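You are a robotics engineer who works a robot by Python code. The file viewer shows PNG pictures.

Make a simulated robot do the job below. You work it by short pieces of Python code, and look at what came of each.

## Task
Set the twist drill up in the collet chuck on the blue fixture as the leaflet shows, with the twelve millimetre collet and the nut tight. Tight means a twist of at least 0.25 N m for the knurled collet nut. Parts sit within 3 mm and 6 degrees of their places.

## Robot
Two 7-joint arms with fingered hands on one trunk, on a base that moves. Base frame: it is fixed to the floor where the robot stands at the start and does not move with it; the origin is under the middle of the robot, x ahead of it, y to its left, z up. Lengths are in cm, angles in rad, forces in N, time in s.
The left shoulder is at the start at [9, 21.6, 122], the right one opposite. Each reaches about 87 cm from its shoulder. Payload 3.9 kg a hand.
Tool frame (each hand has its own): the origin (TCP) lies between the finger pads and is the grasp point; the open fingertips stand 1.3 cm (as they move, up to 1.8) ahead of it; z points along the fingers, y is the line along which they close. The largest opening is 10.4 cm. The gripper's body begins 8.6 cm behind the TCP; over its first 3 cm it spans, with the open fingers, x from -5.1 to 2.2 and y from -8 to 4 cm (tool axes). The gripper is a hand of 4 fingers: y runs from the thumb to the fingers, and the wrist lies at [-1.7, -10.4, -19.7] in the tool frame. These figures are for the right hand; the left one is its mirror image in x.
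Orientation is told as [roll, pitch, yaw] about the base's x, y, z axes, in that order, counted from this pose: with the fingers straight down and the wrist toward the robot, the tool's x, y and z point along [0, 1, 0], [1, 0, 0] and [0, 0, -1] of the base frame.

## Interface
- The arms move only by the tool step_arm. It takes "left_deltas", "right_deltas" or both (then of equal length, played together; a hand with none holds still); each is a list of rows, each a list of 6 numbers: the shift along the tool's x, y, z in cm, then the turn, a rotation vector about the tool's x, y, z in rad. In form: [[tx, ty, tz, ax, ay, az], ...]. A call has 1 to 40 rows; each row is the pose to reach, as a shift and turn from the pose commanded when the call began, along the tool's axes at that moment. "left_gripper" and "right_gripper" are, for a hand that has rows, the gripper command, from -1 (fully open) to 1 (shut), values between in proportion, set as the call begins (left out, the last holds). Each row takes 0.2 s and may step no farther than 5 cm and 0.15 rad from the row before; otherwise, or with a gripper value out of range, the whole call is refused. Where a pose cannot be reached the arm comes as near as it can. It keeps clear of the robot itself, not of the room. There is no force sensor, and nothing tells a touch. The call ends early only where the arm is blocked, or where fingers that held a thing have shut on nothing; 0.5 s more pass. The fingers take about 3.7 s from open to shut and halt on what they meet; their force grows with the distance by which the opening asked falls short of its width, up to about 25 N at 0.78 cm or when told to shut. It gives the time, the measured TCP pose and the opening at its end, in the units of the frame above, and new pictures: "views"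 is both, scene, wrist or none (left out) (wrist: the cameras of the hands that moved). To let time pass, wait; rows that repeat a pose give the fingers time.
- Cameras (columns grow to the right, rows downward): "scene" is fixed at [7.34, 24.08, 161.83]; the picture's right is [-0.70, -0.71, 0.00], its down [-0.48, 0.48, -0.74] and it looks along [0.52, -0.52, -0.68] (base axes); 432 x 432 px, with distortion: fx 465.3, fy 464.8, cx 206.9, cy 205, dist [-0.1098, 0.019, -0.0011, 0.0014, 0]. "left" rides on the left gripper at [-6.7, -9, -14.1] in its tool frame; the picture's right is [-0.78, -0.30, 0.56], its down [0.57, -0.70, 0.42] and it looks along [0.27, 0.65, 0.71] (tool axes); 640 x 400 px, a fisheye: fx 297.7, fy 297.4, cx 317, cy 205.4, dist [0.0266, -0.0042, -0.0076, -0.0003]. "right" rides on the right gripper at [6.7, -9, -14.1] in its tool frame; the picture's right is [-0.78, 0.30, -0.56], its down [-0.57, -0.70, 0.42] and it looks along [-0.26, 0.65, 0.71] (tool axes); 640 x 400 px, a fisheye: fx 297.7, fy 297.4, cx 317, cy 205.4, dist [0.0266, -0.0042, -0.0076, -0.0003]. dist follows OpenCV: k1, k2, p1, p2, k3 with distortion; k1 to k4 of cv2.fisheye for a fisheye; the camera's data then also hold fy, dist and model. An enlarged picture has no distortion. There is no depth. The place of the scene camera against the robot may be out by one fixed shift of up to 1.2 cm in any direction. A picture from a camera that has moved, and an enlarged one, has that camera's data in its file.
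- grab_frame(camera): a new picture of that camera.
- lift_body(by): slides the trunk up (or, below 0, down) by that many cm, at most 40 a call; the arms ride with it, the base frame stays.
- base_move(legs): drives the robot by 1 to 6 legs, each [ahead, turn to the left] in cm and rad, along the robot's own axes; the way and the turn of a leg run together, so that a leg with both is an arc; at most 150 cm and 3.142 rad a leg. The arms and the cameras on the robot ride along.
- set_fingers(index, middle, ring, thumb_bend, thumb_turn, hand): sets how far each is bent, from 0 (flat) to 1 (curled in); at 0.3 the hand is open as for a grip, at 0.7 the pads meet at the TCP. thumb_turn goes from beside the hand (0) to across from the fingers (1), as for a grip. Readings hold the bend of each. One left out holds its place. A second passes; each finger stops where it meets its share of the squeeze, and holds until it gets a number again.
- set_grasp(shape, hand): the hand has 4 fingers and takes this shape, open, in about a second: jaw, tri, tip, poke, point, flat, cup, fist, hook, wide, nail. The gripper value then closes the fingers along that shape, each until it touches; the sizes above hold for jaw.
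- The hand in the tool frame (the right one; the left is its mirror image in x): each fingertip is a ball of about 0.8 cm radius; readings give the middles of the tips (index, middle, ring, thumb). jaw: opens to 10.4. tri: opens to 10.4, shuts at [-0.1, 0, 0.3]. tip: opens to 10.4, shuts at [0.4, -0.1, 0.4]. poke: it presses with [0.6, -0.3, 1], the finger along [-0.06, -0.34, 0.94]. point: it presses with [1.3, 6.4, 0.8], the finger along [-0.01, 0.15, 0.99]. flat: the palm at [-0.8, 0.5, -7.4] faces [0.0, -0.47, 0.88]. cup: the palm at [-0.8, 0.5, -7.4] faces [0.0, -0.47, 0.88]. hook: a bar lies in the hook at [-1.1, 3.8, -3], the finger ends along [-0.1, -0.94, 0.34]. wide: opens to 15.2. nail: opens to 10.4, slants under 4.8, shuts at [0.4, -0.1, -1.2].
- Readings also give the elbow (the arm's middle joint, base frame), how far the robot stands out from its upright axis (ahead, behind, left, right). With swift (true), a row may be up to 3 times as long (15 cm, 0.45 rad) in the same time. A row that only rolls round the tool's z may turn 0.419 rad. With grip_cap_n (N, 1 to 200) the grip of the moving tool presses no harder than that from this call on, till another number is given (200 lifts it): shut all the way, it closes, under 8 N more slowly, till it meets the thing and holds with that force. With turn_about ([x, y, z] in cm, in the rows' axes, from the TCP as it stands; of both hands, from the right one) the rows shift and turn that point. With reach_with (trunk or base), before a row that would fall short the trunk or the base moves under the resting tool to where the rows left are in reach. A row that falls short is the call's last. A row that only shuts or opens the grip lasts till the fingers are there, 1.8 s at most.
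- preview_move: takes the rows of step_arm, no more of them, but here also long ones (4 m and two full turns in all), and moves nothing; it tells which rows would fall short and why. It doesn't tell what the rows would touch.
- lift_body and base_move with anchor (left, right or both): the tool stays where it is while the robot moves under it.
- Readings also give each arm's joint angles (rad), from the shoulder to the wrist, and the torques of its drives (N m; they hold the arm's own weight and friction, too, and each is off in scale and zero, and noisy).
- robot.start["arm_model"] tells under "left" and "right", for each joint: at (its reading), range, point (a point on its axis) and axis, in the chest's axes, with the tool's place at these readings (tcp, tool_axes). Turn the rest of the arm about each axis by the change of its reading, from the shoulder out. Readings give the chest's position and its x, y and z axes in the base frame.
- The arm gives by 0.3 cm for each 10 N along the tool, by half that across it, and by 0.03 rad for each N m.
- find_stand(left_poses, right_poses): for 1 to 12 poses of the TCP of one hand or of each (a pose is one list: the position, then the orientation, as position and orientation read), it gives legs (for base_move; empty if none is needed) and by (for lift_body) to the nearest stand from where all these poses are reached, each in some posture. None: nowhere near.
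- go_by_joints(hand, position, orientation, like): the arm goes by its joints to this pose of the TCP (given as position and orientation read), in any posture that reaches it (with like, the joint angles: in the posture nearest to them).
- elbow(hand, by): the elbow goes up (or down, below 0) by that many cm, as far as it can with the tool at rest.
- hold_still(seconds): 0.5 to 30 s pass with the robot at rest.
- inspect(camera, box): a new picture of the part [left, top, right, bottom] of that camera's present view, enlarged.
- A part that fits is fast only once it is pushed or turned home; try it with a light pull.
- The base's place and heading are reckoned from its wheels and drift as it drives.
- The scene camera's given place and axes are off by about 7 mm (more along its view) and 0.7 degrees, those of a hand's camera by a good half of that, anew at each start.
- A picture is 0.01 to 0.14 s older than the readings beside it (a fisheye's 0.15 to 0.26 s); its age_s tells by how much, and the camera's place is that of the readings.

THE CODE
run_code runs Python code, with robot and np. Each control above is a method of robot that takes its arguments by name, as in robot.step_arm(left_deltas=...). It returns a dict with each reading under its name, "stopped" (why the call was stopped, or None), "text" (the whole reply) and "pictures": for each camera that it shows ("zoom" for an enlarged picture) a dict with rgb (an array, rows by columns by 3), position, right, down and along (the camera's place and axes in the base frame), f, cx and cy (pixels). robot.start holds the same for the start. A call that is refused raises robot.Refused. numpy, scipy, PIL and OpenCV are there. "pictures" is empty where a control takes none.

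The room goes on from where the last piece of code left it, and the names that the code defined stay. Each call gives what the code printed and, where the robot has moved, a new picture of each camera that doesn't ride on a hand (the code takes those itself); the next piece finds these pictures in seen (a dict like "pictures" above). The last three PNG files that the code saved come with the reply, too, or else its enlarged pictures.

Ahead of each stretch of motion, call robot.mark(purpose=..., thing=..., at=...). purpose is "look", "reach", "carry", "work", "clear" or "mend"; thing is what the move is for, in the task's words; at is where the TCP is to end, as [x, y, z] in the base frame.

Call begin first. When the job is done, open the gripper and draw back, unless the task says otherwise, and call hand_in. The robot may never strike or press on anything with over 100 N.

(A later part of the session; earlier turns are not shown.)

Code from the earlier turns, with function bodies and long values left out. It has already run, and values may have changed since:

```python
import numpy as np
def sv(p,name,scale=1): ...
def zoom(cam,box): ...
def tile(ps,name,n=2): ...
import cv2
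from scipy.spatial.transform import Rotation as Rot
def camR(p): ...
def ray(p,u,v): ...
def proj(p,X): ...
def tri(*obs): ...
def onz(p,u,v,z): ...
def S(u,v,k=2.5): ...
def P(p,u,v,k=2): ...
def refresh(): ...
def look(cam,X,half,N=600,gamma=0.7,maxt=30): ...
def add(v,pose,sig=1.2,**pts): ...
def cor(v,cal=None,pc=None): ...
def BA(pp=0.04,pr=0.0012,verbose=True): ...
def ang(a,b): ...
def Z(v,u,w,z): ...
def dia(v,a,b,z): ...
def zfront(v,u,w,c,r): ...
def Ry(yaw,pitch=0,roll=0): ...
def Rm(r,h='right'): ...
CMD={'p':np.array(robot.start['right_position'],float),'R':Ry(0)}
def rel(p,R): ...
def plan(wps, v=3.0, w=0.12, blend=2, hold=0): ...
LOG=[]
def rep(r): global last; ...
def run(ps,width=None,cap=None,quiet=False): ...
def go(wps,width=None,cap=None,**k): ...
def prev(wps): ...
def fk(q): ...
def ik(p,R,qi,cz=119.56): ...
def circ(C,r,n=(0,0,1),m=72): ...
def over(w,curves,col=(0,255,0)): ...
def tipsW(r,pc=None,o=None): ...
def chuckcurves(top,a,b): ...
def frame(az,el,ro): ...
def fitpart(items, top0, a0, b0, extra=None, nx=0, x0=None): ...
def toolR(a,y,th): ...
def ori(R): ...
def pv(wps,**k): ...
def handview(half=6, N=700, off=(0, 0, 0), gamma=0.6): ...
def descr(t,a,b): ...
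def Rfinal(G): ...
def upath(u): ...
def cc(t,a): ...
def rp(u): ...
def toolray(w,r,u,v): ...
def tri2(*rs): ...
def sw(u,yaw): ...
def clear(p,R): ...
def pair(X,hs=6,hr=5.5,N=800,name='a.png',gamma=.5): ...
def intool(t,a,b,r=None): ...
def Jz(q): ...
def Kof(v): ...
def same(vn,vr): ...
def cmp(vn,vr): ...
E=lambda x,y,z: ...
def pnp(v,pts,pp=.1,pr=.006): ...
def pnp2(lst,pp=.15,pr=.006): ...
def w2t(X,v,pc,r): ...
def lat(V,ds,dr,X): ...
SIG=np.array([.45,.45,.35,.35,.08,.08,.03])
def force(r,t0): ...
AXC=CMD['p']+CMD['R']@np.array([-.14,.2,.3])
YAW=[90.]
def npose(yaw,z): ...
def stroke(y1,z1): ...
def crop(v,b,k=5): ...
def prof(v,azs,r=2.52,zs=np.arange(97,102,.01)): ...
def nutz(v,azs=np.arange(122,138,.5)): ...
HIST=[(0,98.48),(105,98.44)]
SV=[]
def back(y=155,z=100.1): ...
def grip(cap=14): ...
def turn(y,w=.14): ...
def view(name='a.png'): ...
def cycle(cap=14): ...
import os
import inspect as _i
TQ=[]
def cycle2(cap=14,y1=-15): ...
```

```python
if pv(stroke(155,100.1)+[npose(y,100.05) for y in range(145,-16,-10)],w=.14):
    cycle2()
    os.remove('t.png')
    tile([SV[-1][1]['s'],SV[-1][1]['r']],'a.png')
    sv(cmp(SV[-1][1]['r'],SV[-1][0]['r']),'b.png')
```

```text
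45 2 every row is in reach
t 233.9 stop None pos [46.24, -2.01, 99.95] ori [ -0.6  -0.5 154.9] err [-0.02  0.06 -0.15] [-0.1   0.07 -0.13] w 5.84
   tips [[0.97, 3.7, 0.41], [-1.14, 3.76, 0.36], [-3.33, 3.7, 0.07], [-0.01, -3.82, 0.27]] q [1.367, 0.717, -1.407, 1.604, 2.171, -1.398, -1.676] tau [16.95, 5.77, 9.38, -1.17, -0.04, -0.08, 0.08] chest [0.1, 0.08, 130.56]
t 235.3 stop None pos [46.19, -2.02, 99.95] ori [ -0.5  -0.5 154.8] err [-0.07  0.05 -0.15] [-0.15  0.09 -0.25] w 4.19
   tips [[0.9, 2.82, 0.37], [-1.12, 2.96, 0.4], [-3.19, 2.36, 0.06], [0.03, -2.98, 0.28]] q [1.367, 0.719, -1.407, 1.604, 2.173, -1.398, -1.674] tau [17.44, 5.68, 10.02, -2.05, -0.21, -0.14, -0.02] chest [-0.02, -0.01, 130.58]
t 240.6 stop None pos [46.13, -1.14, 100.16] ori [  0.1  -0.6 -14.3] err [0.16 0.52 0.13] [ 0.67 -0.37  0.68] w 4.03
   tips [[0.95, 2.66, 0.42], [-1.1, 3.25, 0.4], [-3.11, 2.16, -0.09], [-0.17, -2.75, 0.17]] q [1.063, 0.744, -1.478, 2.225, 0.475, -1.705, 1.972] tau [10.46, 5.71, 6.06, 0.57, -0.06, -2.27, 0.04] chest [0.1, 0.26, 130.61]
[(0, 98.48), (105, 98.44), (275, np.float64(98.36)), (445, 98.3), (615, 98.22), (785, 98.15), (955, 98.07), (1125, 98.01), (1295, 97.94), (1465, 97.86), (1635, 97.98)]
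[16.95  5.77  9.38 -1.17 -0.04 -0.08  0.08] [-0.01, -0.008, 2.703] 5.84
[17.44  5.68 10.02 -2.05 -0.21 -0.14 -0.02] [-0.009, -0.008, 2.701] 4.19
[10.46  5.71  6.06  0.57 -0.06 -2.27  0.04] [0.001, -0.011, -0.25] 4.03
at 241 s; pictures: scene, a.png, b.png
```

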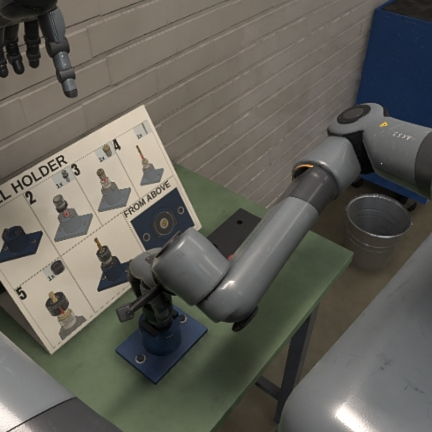

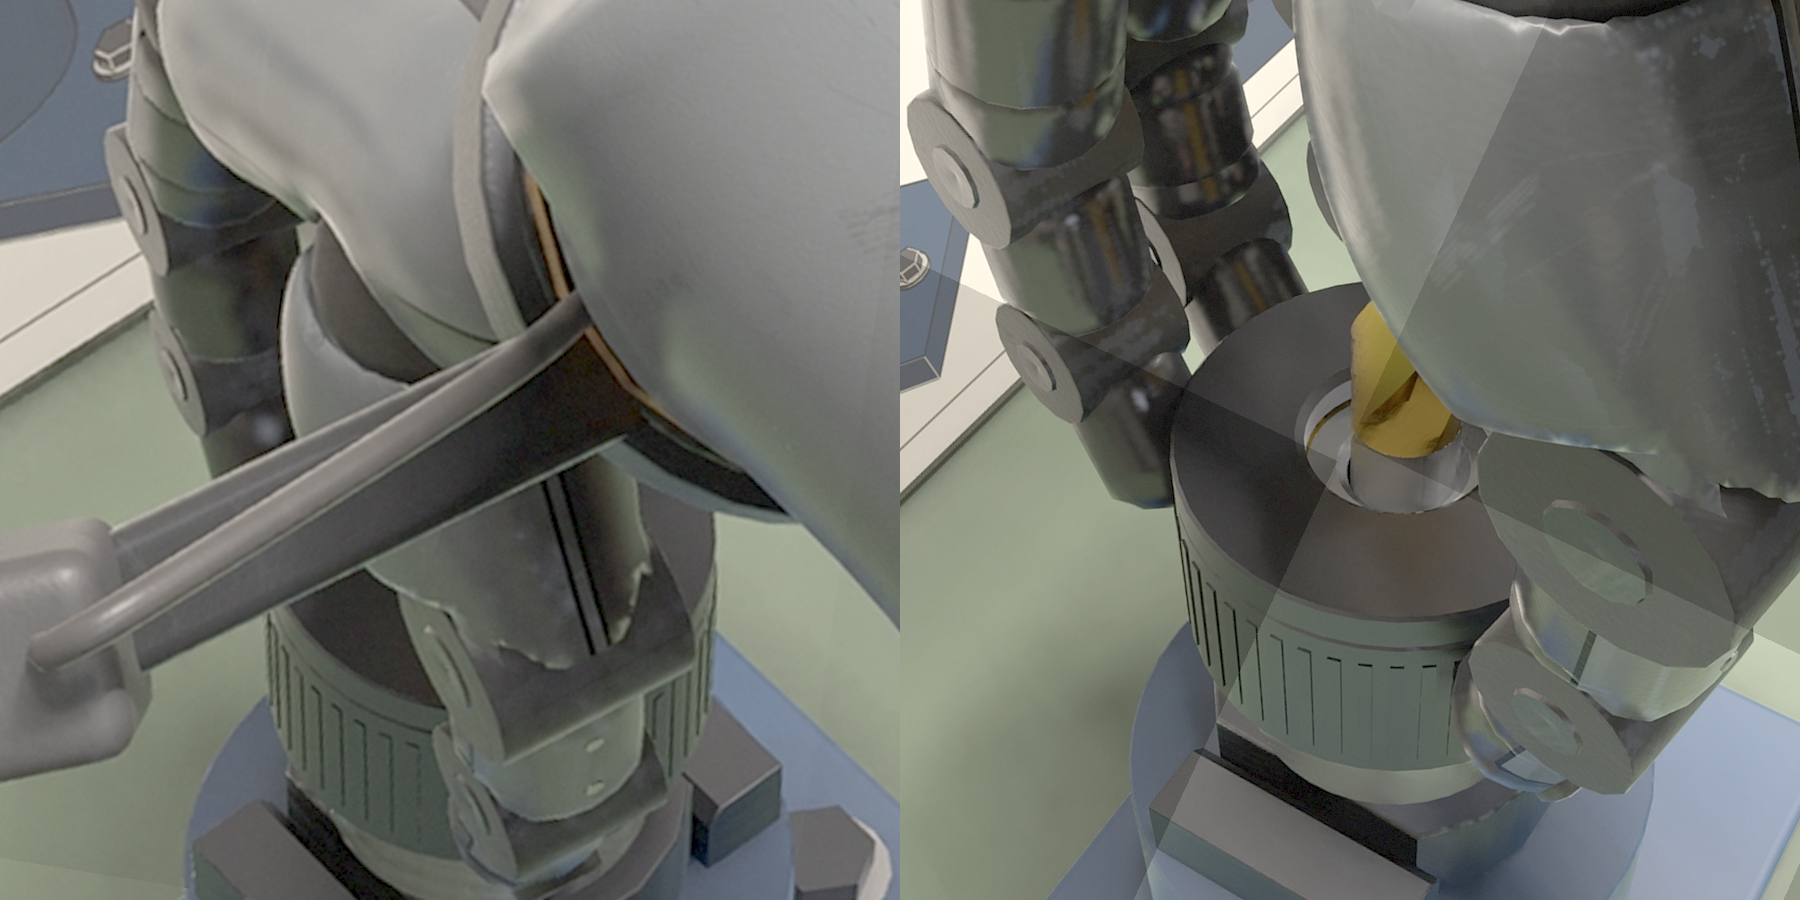

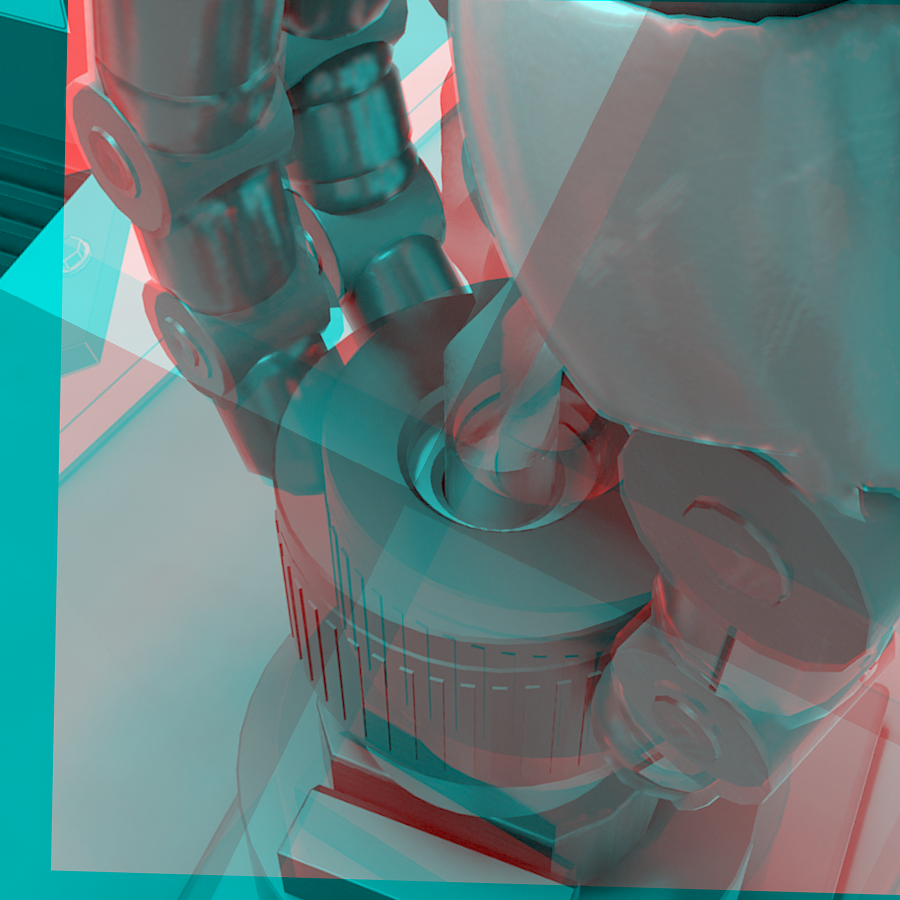

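```python
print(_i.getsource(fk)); print(SIG)
tile([cmp(SV[-1][1]['s'],SV[-2][1]['s']),cmp(SV[-1][0]['s'],SV[-2][0]['s'])],'a.png')
v1=look('scene',np.array([46.15,-1.9,96.8]),4,N=900,gamma=.5);v2=look('right',np.array([46.15,-1.9,97.2]),3.5,N=900,gamma=.5)
tile([v1,v2],'b.png')
print(len(LOG))
for r in LOG[-32:]:
    print(r['time_s'],np.round(np.degrees(r['right_orientation']),1),r['right_position'],r['right_width'],np.round(r['right_joint angles'],2),np.round(r['right_joint torques'],2))
```

```text
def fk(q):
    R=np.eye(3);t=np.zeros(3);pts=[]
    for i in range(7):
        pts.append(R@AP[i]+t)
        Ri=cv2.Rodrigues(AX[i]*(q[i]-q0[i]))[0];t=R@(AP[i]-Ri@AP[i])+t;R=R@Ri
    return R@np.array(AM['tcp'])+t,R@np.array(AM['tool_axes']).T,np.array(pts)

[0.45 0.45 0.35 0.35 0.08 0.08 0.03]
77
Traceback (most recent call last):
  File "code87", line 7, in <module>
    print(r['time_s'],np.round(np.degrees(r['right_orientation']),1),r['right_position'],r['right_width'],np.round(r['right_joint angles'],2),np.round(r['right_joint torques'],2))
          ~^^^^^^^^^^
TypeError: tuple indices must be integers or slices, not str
at 241 s; pictures: a.png, b.png
```

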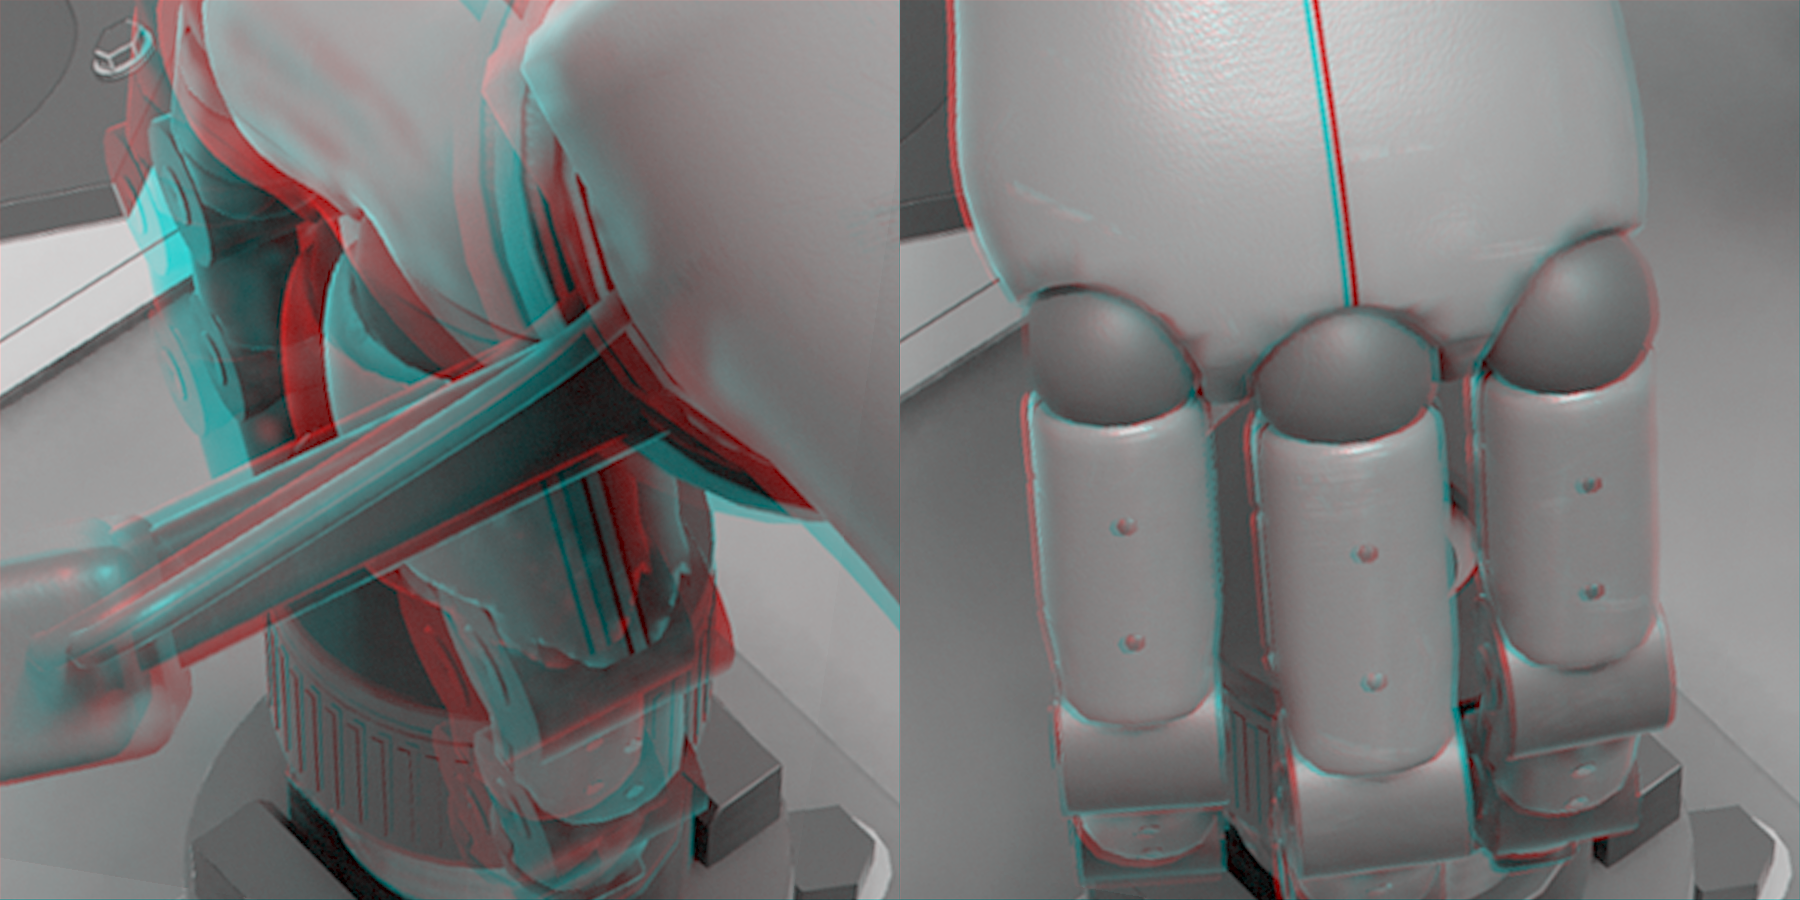

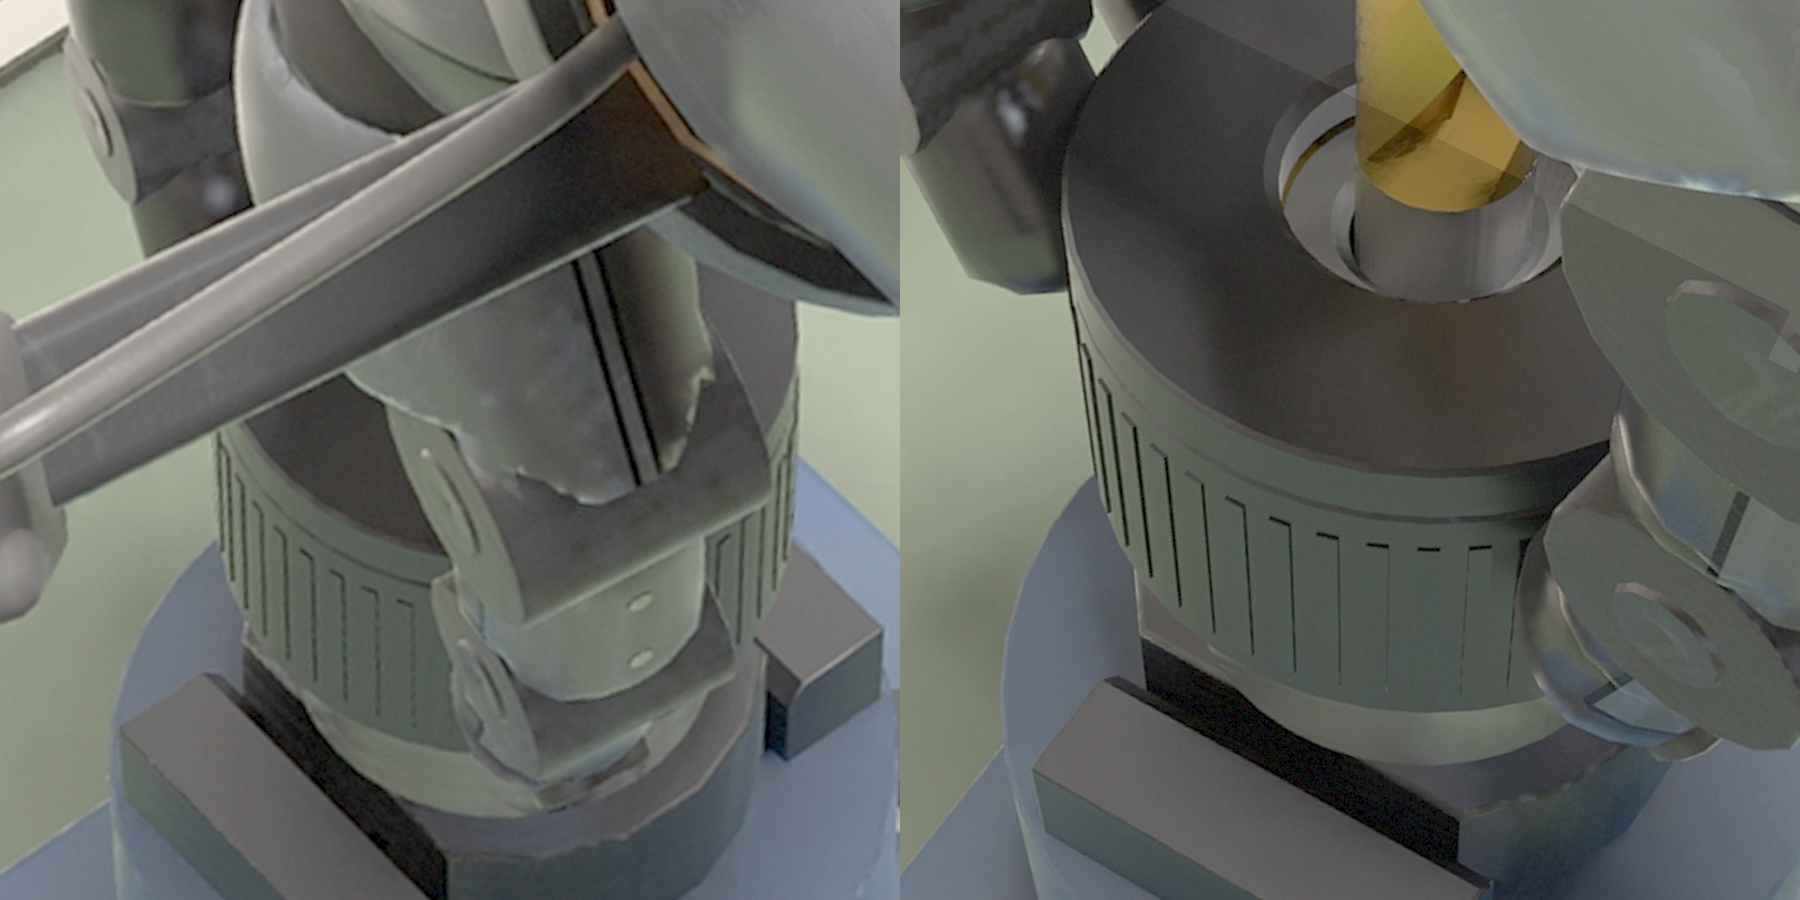

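```python
print(LOG[-1])
def J6(q,pt_tool):
    q=np.array(q,float);p,R,_=fk(q);P=p+R@pt_tool;J=[]
    for i in range(7):
        p2,R2,_=fk(q+np.eye(7)[i]*1e-5);v=(p2+R2@pt_tool-P)/1e-5/100;w=cv2.Rodrigues(R2@R.T)[0].ravel()/1e-5
        w=Rot.from_matrix(R2@R.T).as_rotvec()/1e-5
        J.append(np.r_[R.T@v,R.T@w])
    return np.array(J)
print(CMD['R'].T@(np.r_[AXC[:2],CMD['p'][2]]-CMD['p']), AXC)
r=TQ[-1][2]
pt=CMD['R'].T@(np.r_[AXC[:2],99.6]-np.array(r['right_position']));print(pt)
J=J6(r['right_joint angles'],pt);print(J.round(3))
for b in (TQ[-2][2],TQ[-3][2]):
    d=np.array(r['right_joint torques'])-np.array(b['right_joint torques'])
    A=J/SIG[:,None];x=np.linalg.lstsq(A,d/SIG,rcond=None)[0];print(x.round(2),np.sqrt(2*np.diag(np.linalg.inv(A.T@A))).round(2),(J@x-d).round(2))
    A4=A[:,[0,1,2,5]];x=np.linalg.lstsq(A4,d/SIG,rcond=None)[0];print(x.round(2),np.sqrt(2*np.diag(np.linalg.inv(A4.T@A4))).round(2),(J[:,[0,1,2,5]]@x-d).round(2))
```

```text
({'p': array([ 45.97478687,  -1.66346842, 100.02916667]), 'R': array([[ 0.25884493,  0.9659093 ,  0.00430412],
       [ 0.96584399, -0.2587668 , -0.0136065 ],
       [-0.01202888,  0.00767908, -0.99989816]])}, {'stopped': None, 'text': "time_s: 240.6\nleft_position: [62.73, -0.69, 134.94]\nleft_orientation: [-0.002, 0.001, 0.0]\nleft_width: 10.36\nleft_shape: jaw\nleft_bend: [0.3, 0.3, 0.3, 0.3, 0.98]\nleft_fingertips: [[-1.28, 5.87, 0.29], [1.13, 5.95, 0.44], [3.49, 5.99, -0.03], [-0.05, -6.09, 0.12]]\nleft_joint angles: [1.801, 0.724, -1.052, 1.206, -1.871, 1.567, -2.302]\nleft_joint torques: [15.54, 5.42, 8.31, -1.26, 0.08, -0.75, -0.09]\nleft_elbow: [35.5, 28.28, 143.27]\nright_position: [46.13, -1.14, 100.16]\nright_orientation: [0.001, -0.011, -0.25]\nright_width: 4.03\nright_shape: jaw\nright_bend: [0.56, 0.51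, 0.59, 0.55, 1.0]\nright_fingertips: [[0.95, 2.66, 0.42], [-1.1, 3.25, 0.4], [-3.11, 2.16, -0.09], [-0.17, -2.75, 0.17]]\nright_joint angles: [1.063, 0.744, -1.478, 2.225, 0.475, -1.705, 1.972]\nright_joint torques: [10.46, 5.71, 6.06, 0.57, -0.06, -2.27, 0.04]\nright_elbow: [32.94, -34.94, 121.98]\nright joints allow a turn about the tool's z of: [1.047, -1.571]\ntrunk travel left (down, up): [-75.9, 18.1]\nrobot x, y, heading: [-0.75, -0.17, 0.001]\nstands out: [70.5, 23.5, 36.1, 41.6]\nchest position: [0.1, 0.26, 130.61]\nchest axes: [[1.0, -0.0003, -0.0009], [0.0003, 1.0, -0.0015], [0.0009, 0.0015, 1.0]]", 'time_s': 240.6, 'left_position': [62.73, -0.69, 134.94], 'left_orientation': [-0.002, 0.001, 0.0], 'left_width': 10.36, 'left_shape': 'jaw', 'left_bend': [0.3, 0.3, 0.3, 0.3, 0.98], 'left_fingertips': [[-1.28, 5.87, 0.29], [1.13, 5.95, 0.44], [3.49, 5.99, -0.03], [-0.05, -6.09, 0.12]], 'left_joint angles': [1.801, 0.724, -1.052, 1.206, -1.871, 1.567, -2.302], 'left_joint torques': [15.54, 5.42, 8.31, -1.26, 0.08, -0.75, -0.09], 'left_elbow': [35.5, 28.28, 143.27], 'right_position': [46.13, -1.14, 100.16], 'right_orientation': [0.001, -0.011, -0.25], 'right_width': 4.03, 'right_shape': 'jaw', 'right_bend': [0.56, 0.51, 0.59, 0.55, 1.0], 'right_fingertips': [[0.95, 2.66, 0.42], [-1.1, 3.25, 0.4], [-3.11, 2.16, -0.09], [-0.17, -2.75, 0.17]], 'right_joint angles': [1.063, 0.744, -1.478, 2.225, 0.475, -1.705, 1.972], 'right_joint torques': [10.46, 5.71, 6.06, 0.57, -0.06, -2.27, 0.04], 'right_elbow': [32.94, -34.94, 121.98], "right joints allow a turn about the tool's z of": [1.047, -1.571], 'trunk travel left (down, up)': [-75.9, 18.1], 'robot x, y, heading': [-0.75, -0.17, 0.001], 'stands out': [70.5, 23.5, 36.1, 41.6], 'chest position': [0.1, 0.26, 130.61], 'chest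 axes': [[1.0, -0.0003, -0.0009], [0.0003, 1.0, -0.0015], [0.0009, 0.0015, 1.0]]})
[-0.14356956  0.20227877  0.00328063] [46.13302168 -1.85452189  0.        ]
[-0.68259835  0.18351292  0.56967812]
[[ 0.177  0.225 -0.371 -0.925  0.242 -0.294]
 [-0.391  0.358  0.004 -0.373 -0.417  0.829]
 [ 0.197  0.193 -0.357 -0.326  0.895  0.303]
 [ 0.128 -0.373 -0.129  0.291  0.4   -0.869]
 [-0.085 -0.149  0.152  0.912 -0.39   0.126]
 [ 0.208 -0.085  0.034  0.391  0.735 -0.554]
 [ 0.037  0.008 -0.006 -0.     0.602  0.799]]
[-7.28  1.18 -0.17 -0.22 -0.23  0.51] [2.69 1.28 1.48 0.35 0.54 0.29] [ 0.44  0.12 -0.21  0.03  0.01  0.01  0.  ]
[-8.47  1.62 -0.87  0.38] [0.54 0.96 1.07 0.05] [ 0.47  0.45 -0.01  0.07  0.03  0.02  0.  ]
[-8.32  2.19  0.86  0.26 -0.31  0.55] [2.69 1.28 1.48 0.35 0.54 0.29] [ 0.12  0.03 -0.06  0.01  0.    0.    0.  ]
[-9.77  1.41  1.46  0.4 ] [0.54 0.96 1.07 0.05] [-0.17  0.16 -0.39  0.22 -0.05  0.    0.  ]
at 241 s; pictures: none, as the robot has not moved
```

```python
if pv(stroke(10,100.15)+[npose(y,100.0) for y in (0,-8,-15)],w=.14):
    rb=back(10,100.15);V0=view('t.png');print(nutz(V0['s']))
    rg=grip(22);Va=view('t.png');print(nutz(Va['s']))
    os.remove('t.png')
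    tile([V0['s'],V0['r']],'a.png');tile([Va['s'],Va['r']],'b.png');sv(cmp(Va['s'],SV[-2][1]['s']),'c.png')
```

```text
9 1 every row is in reach
t 243.1 stop None pos [45.86, -1.68, 100.11] ori [-1.  -0.7 10.1] err [-0.05  0.07 -0.04] [-0.23 -0.35  0.08] w 5.89
   tips [[1.02, 3.69, 0.35], [-1.12, 3.69, 0.4], [-3.3, 3.71, -0.04], [-0.05, -3.77, 0.3]] q [1.077, 0.918, -1.531, 2.304, 0.403, -1.36, 1.628] tau [13.3, 4.38, 8.23, 1.39, -1.22, 0.0, 0.03] chest [0.11, 0.09, 130.59]
97.9
t 244.6 stop None pos [45.87, -1.64, 100.06] ori [-1.  -0.7  9.9] err [-0.04  0.11 -0.09] [-0.29 -0.3  -0.09] w 4.11
   tips [[0.89, 2.96, 0.39], [-1.1, 3.2, 0.42], [-3.19, 2.55, -0.04], [-0.09, -2.7, 0.29]] q [1.075, 0.916, -1.531, 2.302, 0.405, -1.36, 1.63] tau [13.43, 4.33, 8.49, 1.51, -1.21, -0.22, -0.04] chest [0.13, 0.13, 130.59]
97.89
at 245 s; pictures: scene, a.png, b.png, c.png
```

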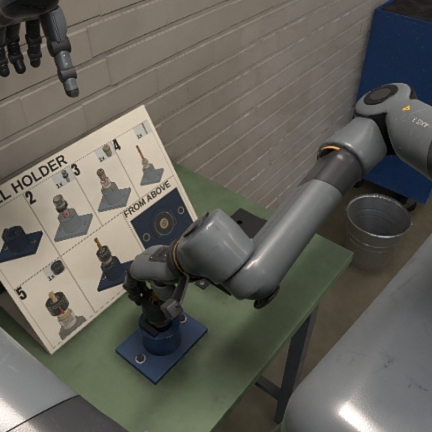

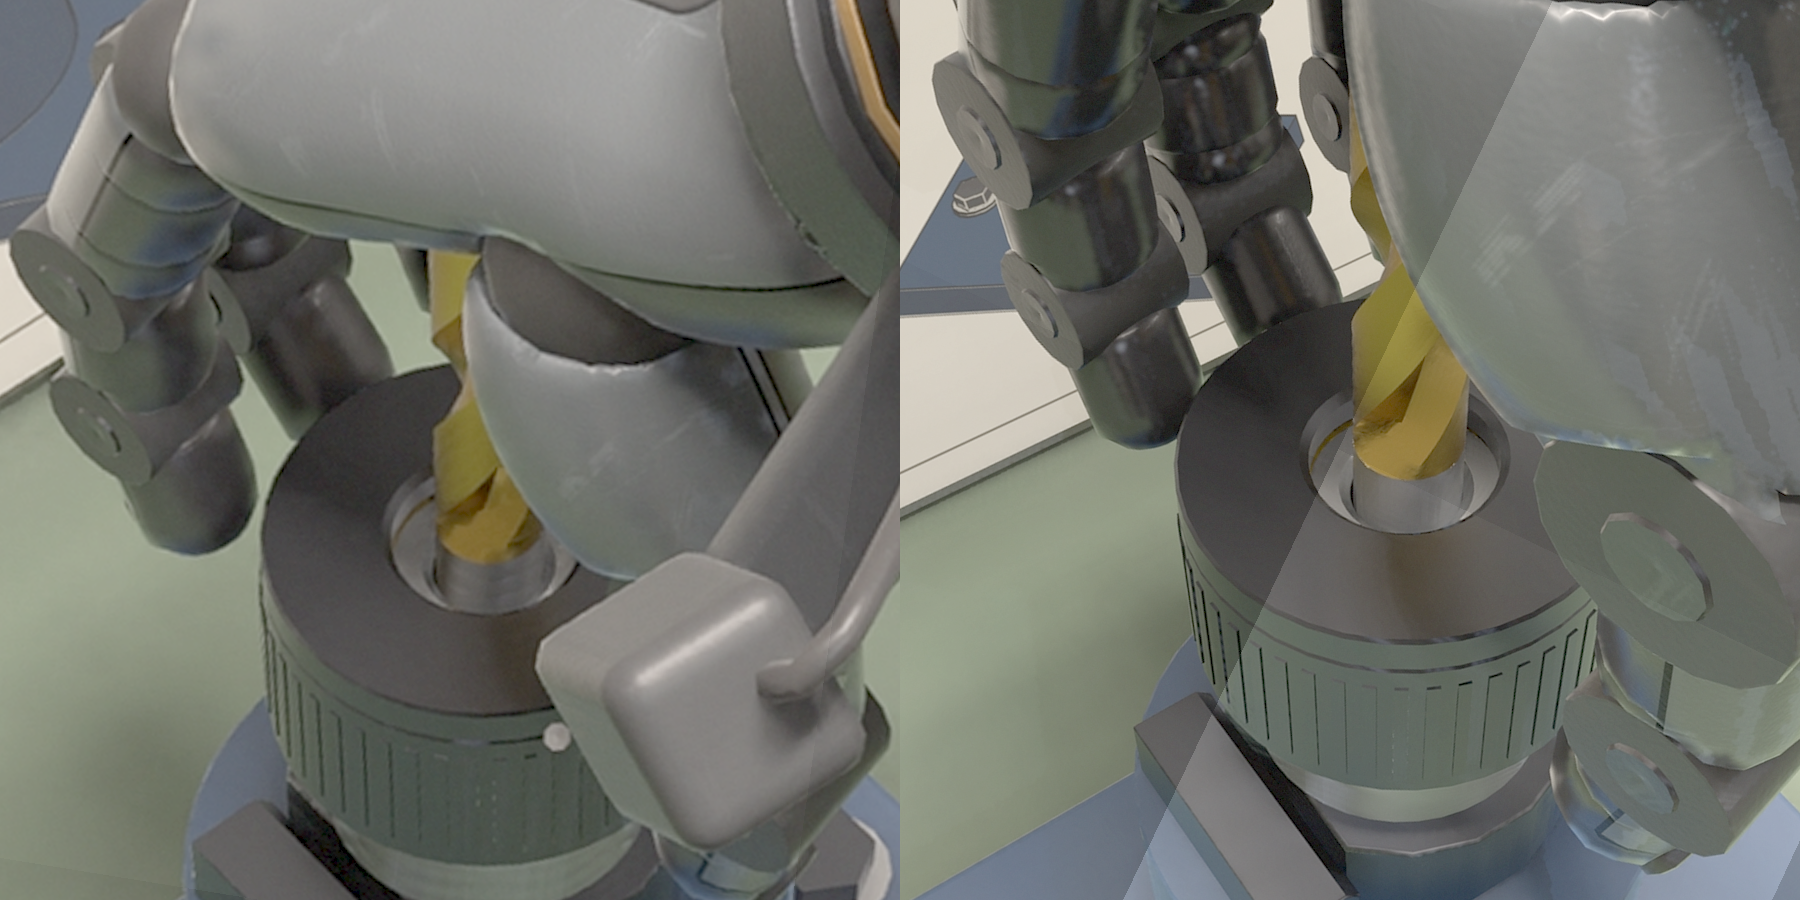

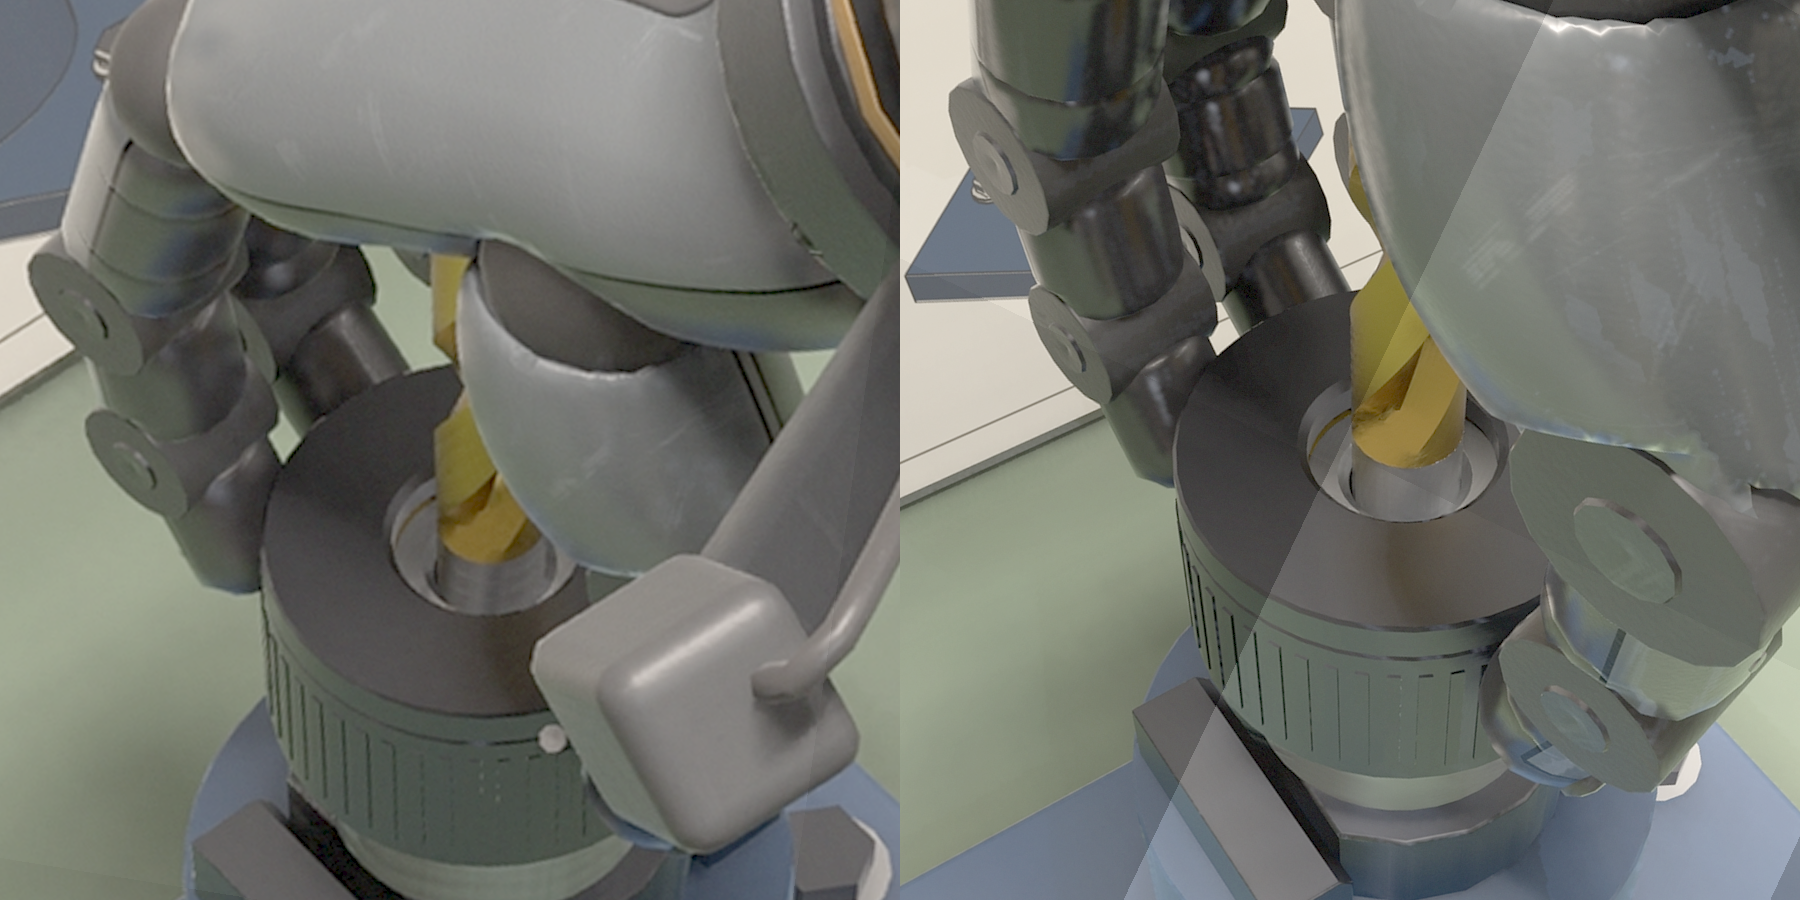

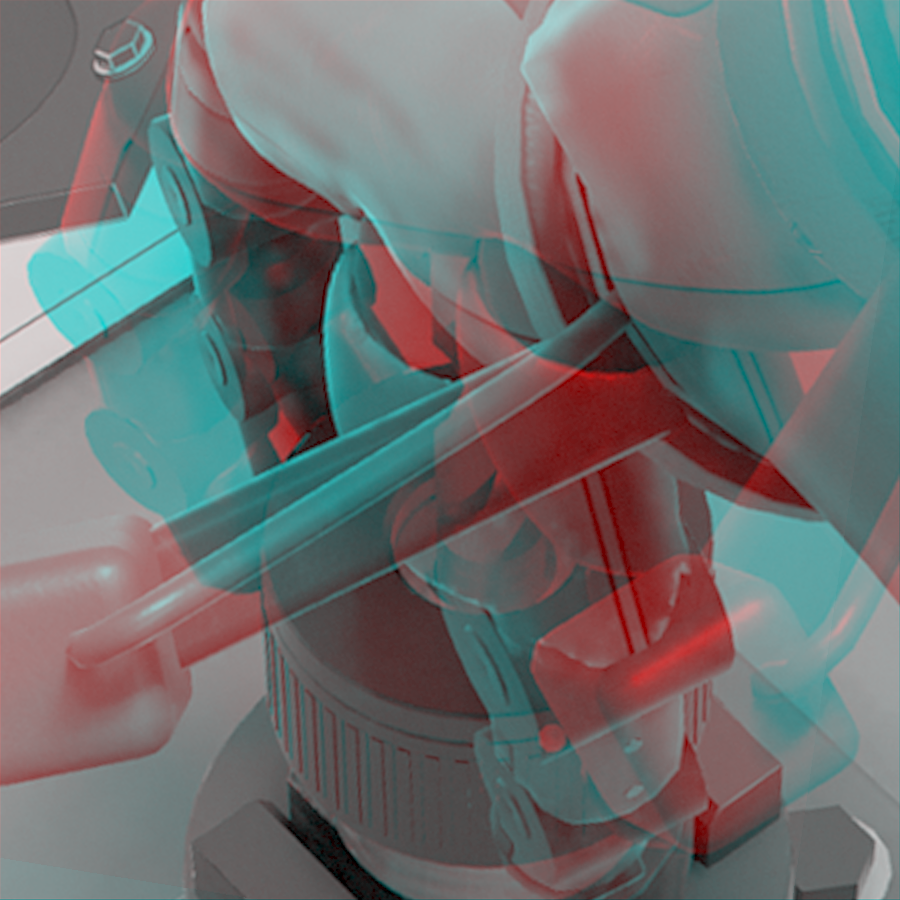

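```python
rt=run(plan(stroke(-15,99.97),w=.06));YAW[0]=-15
Vb=view('t.png');os.remove('t.png');print(nutz(Vb['s']))
pt=CMD['R'].T@(np.r_[AXC[:2],99.6]-np.array(rt['right_position']));print(pt)
J=J6(rt['right_joint angles'],pt)
for b in (TQ[-2][2],TQ[-3][2]):
    d=np.array(rt['right_joint torques'])-np.array(b['right_joint torques'])
    A=J/SIG[:,None];x=np.linalg.lstsq(A,d/SIG,rcond=None)[0];print(x.round(2),np.sqrt(2*np.diag(np.linalg.inv(A.T@A))).round(2),(J@x-d).round(2))
    A4=A[:,[0,1,2,5]];x=np.linalg.lstsq(A4,d/SIG,rcond=None)[0];print(x.round(2),np.sqrt(2*np.diag(np.linalg.inv(A4.T@A4))).round(2),(J[:,[0,1,2,5]]@x-d).round(2))
tile([Vb['s'],Vb['r']],'a.png');tile([cmp(Vb['s'],Va['s']),cmp(Vb['r'],Va['r'])],'b.png')
```

```text
t 247.0 stop None pos [45.95, -1.22, 100.07] ori [ -0.4  -0.4 -14.3] err [-0.02  0.44  0.1 ] [ 0.29 -0.04  0.68] w 3.87
   tips [[0.92, 2.85, 0.42], [-1.1, 3.2, 0.42], [-3.21, 2.36, -0.01], [0.24, -2.63, 0.27]] q [1.056, 0.74, -1.473, 2.225, 0.476, -1.714, 1.963] tau [11.44, 6.67, 6.12, -0.35, -0.43, -2.51, 0.07] chest [-0.08, 0.19, 130.56]
97.88
[-0.55982134  0.33736637  0.47937351]
[-7.05  3.37  0.39 -0.36 -0.3   0.55] [2.69 1.28 1.47 0.35 0.54 0.29] [-0.09 -0.03  0.05 -0.01 -0.   -0.   -0.  ]
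[-8.63  4.11 -0.71  0.37] [0.54 0.97 1.06 0.05] [-0.    0.45  0.38  0.03  0.04  0.03 -0.  ]
[-8.09  4.37  1.43  0.12 -0.38  0.59] [2.69 1.28 1.47 0.35 0.54 0.29] [-0.42 -0.11  0.2  -0.03 -0.01 -0.01 -0.  ]
[-9.91  3.91  1.63  0.39] [0.54 0.97 1.06 0.05] [-0.65  0.16  0.01  0.17 -0.04  0.    0.  ]
at 247 s; pictures: scene, a.png, b.png
```

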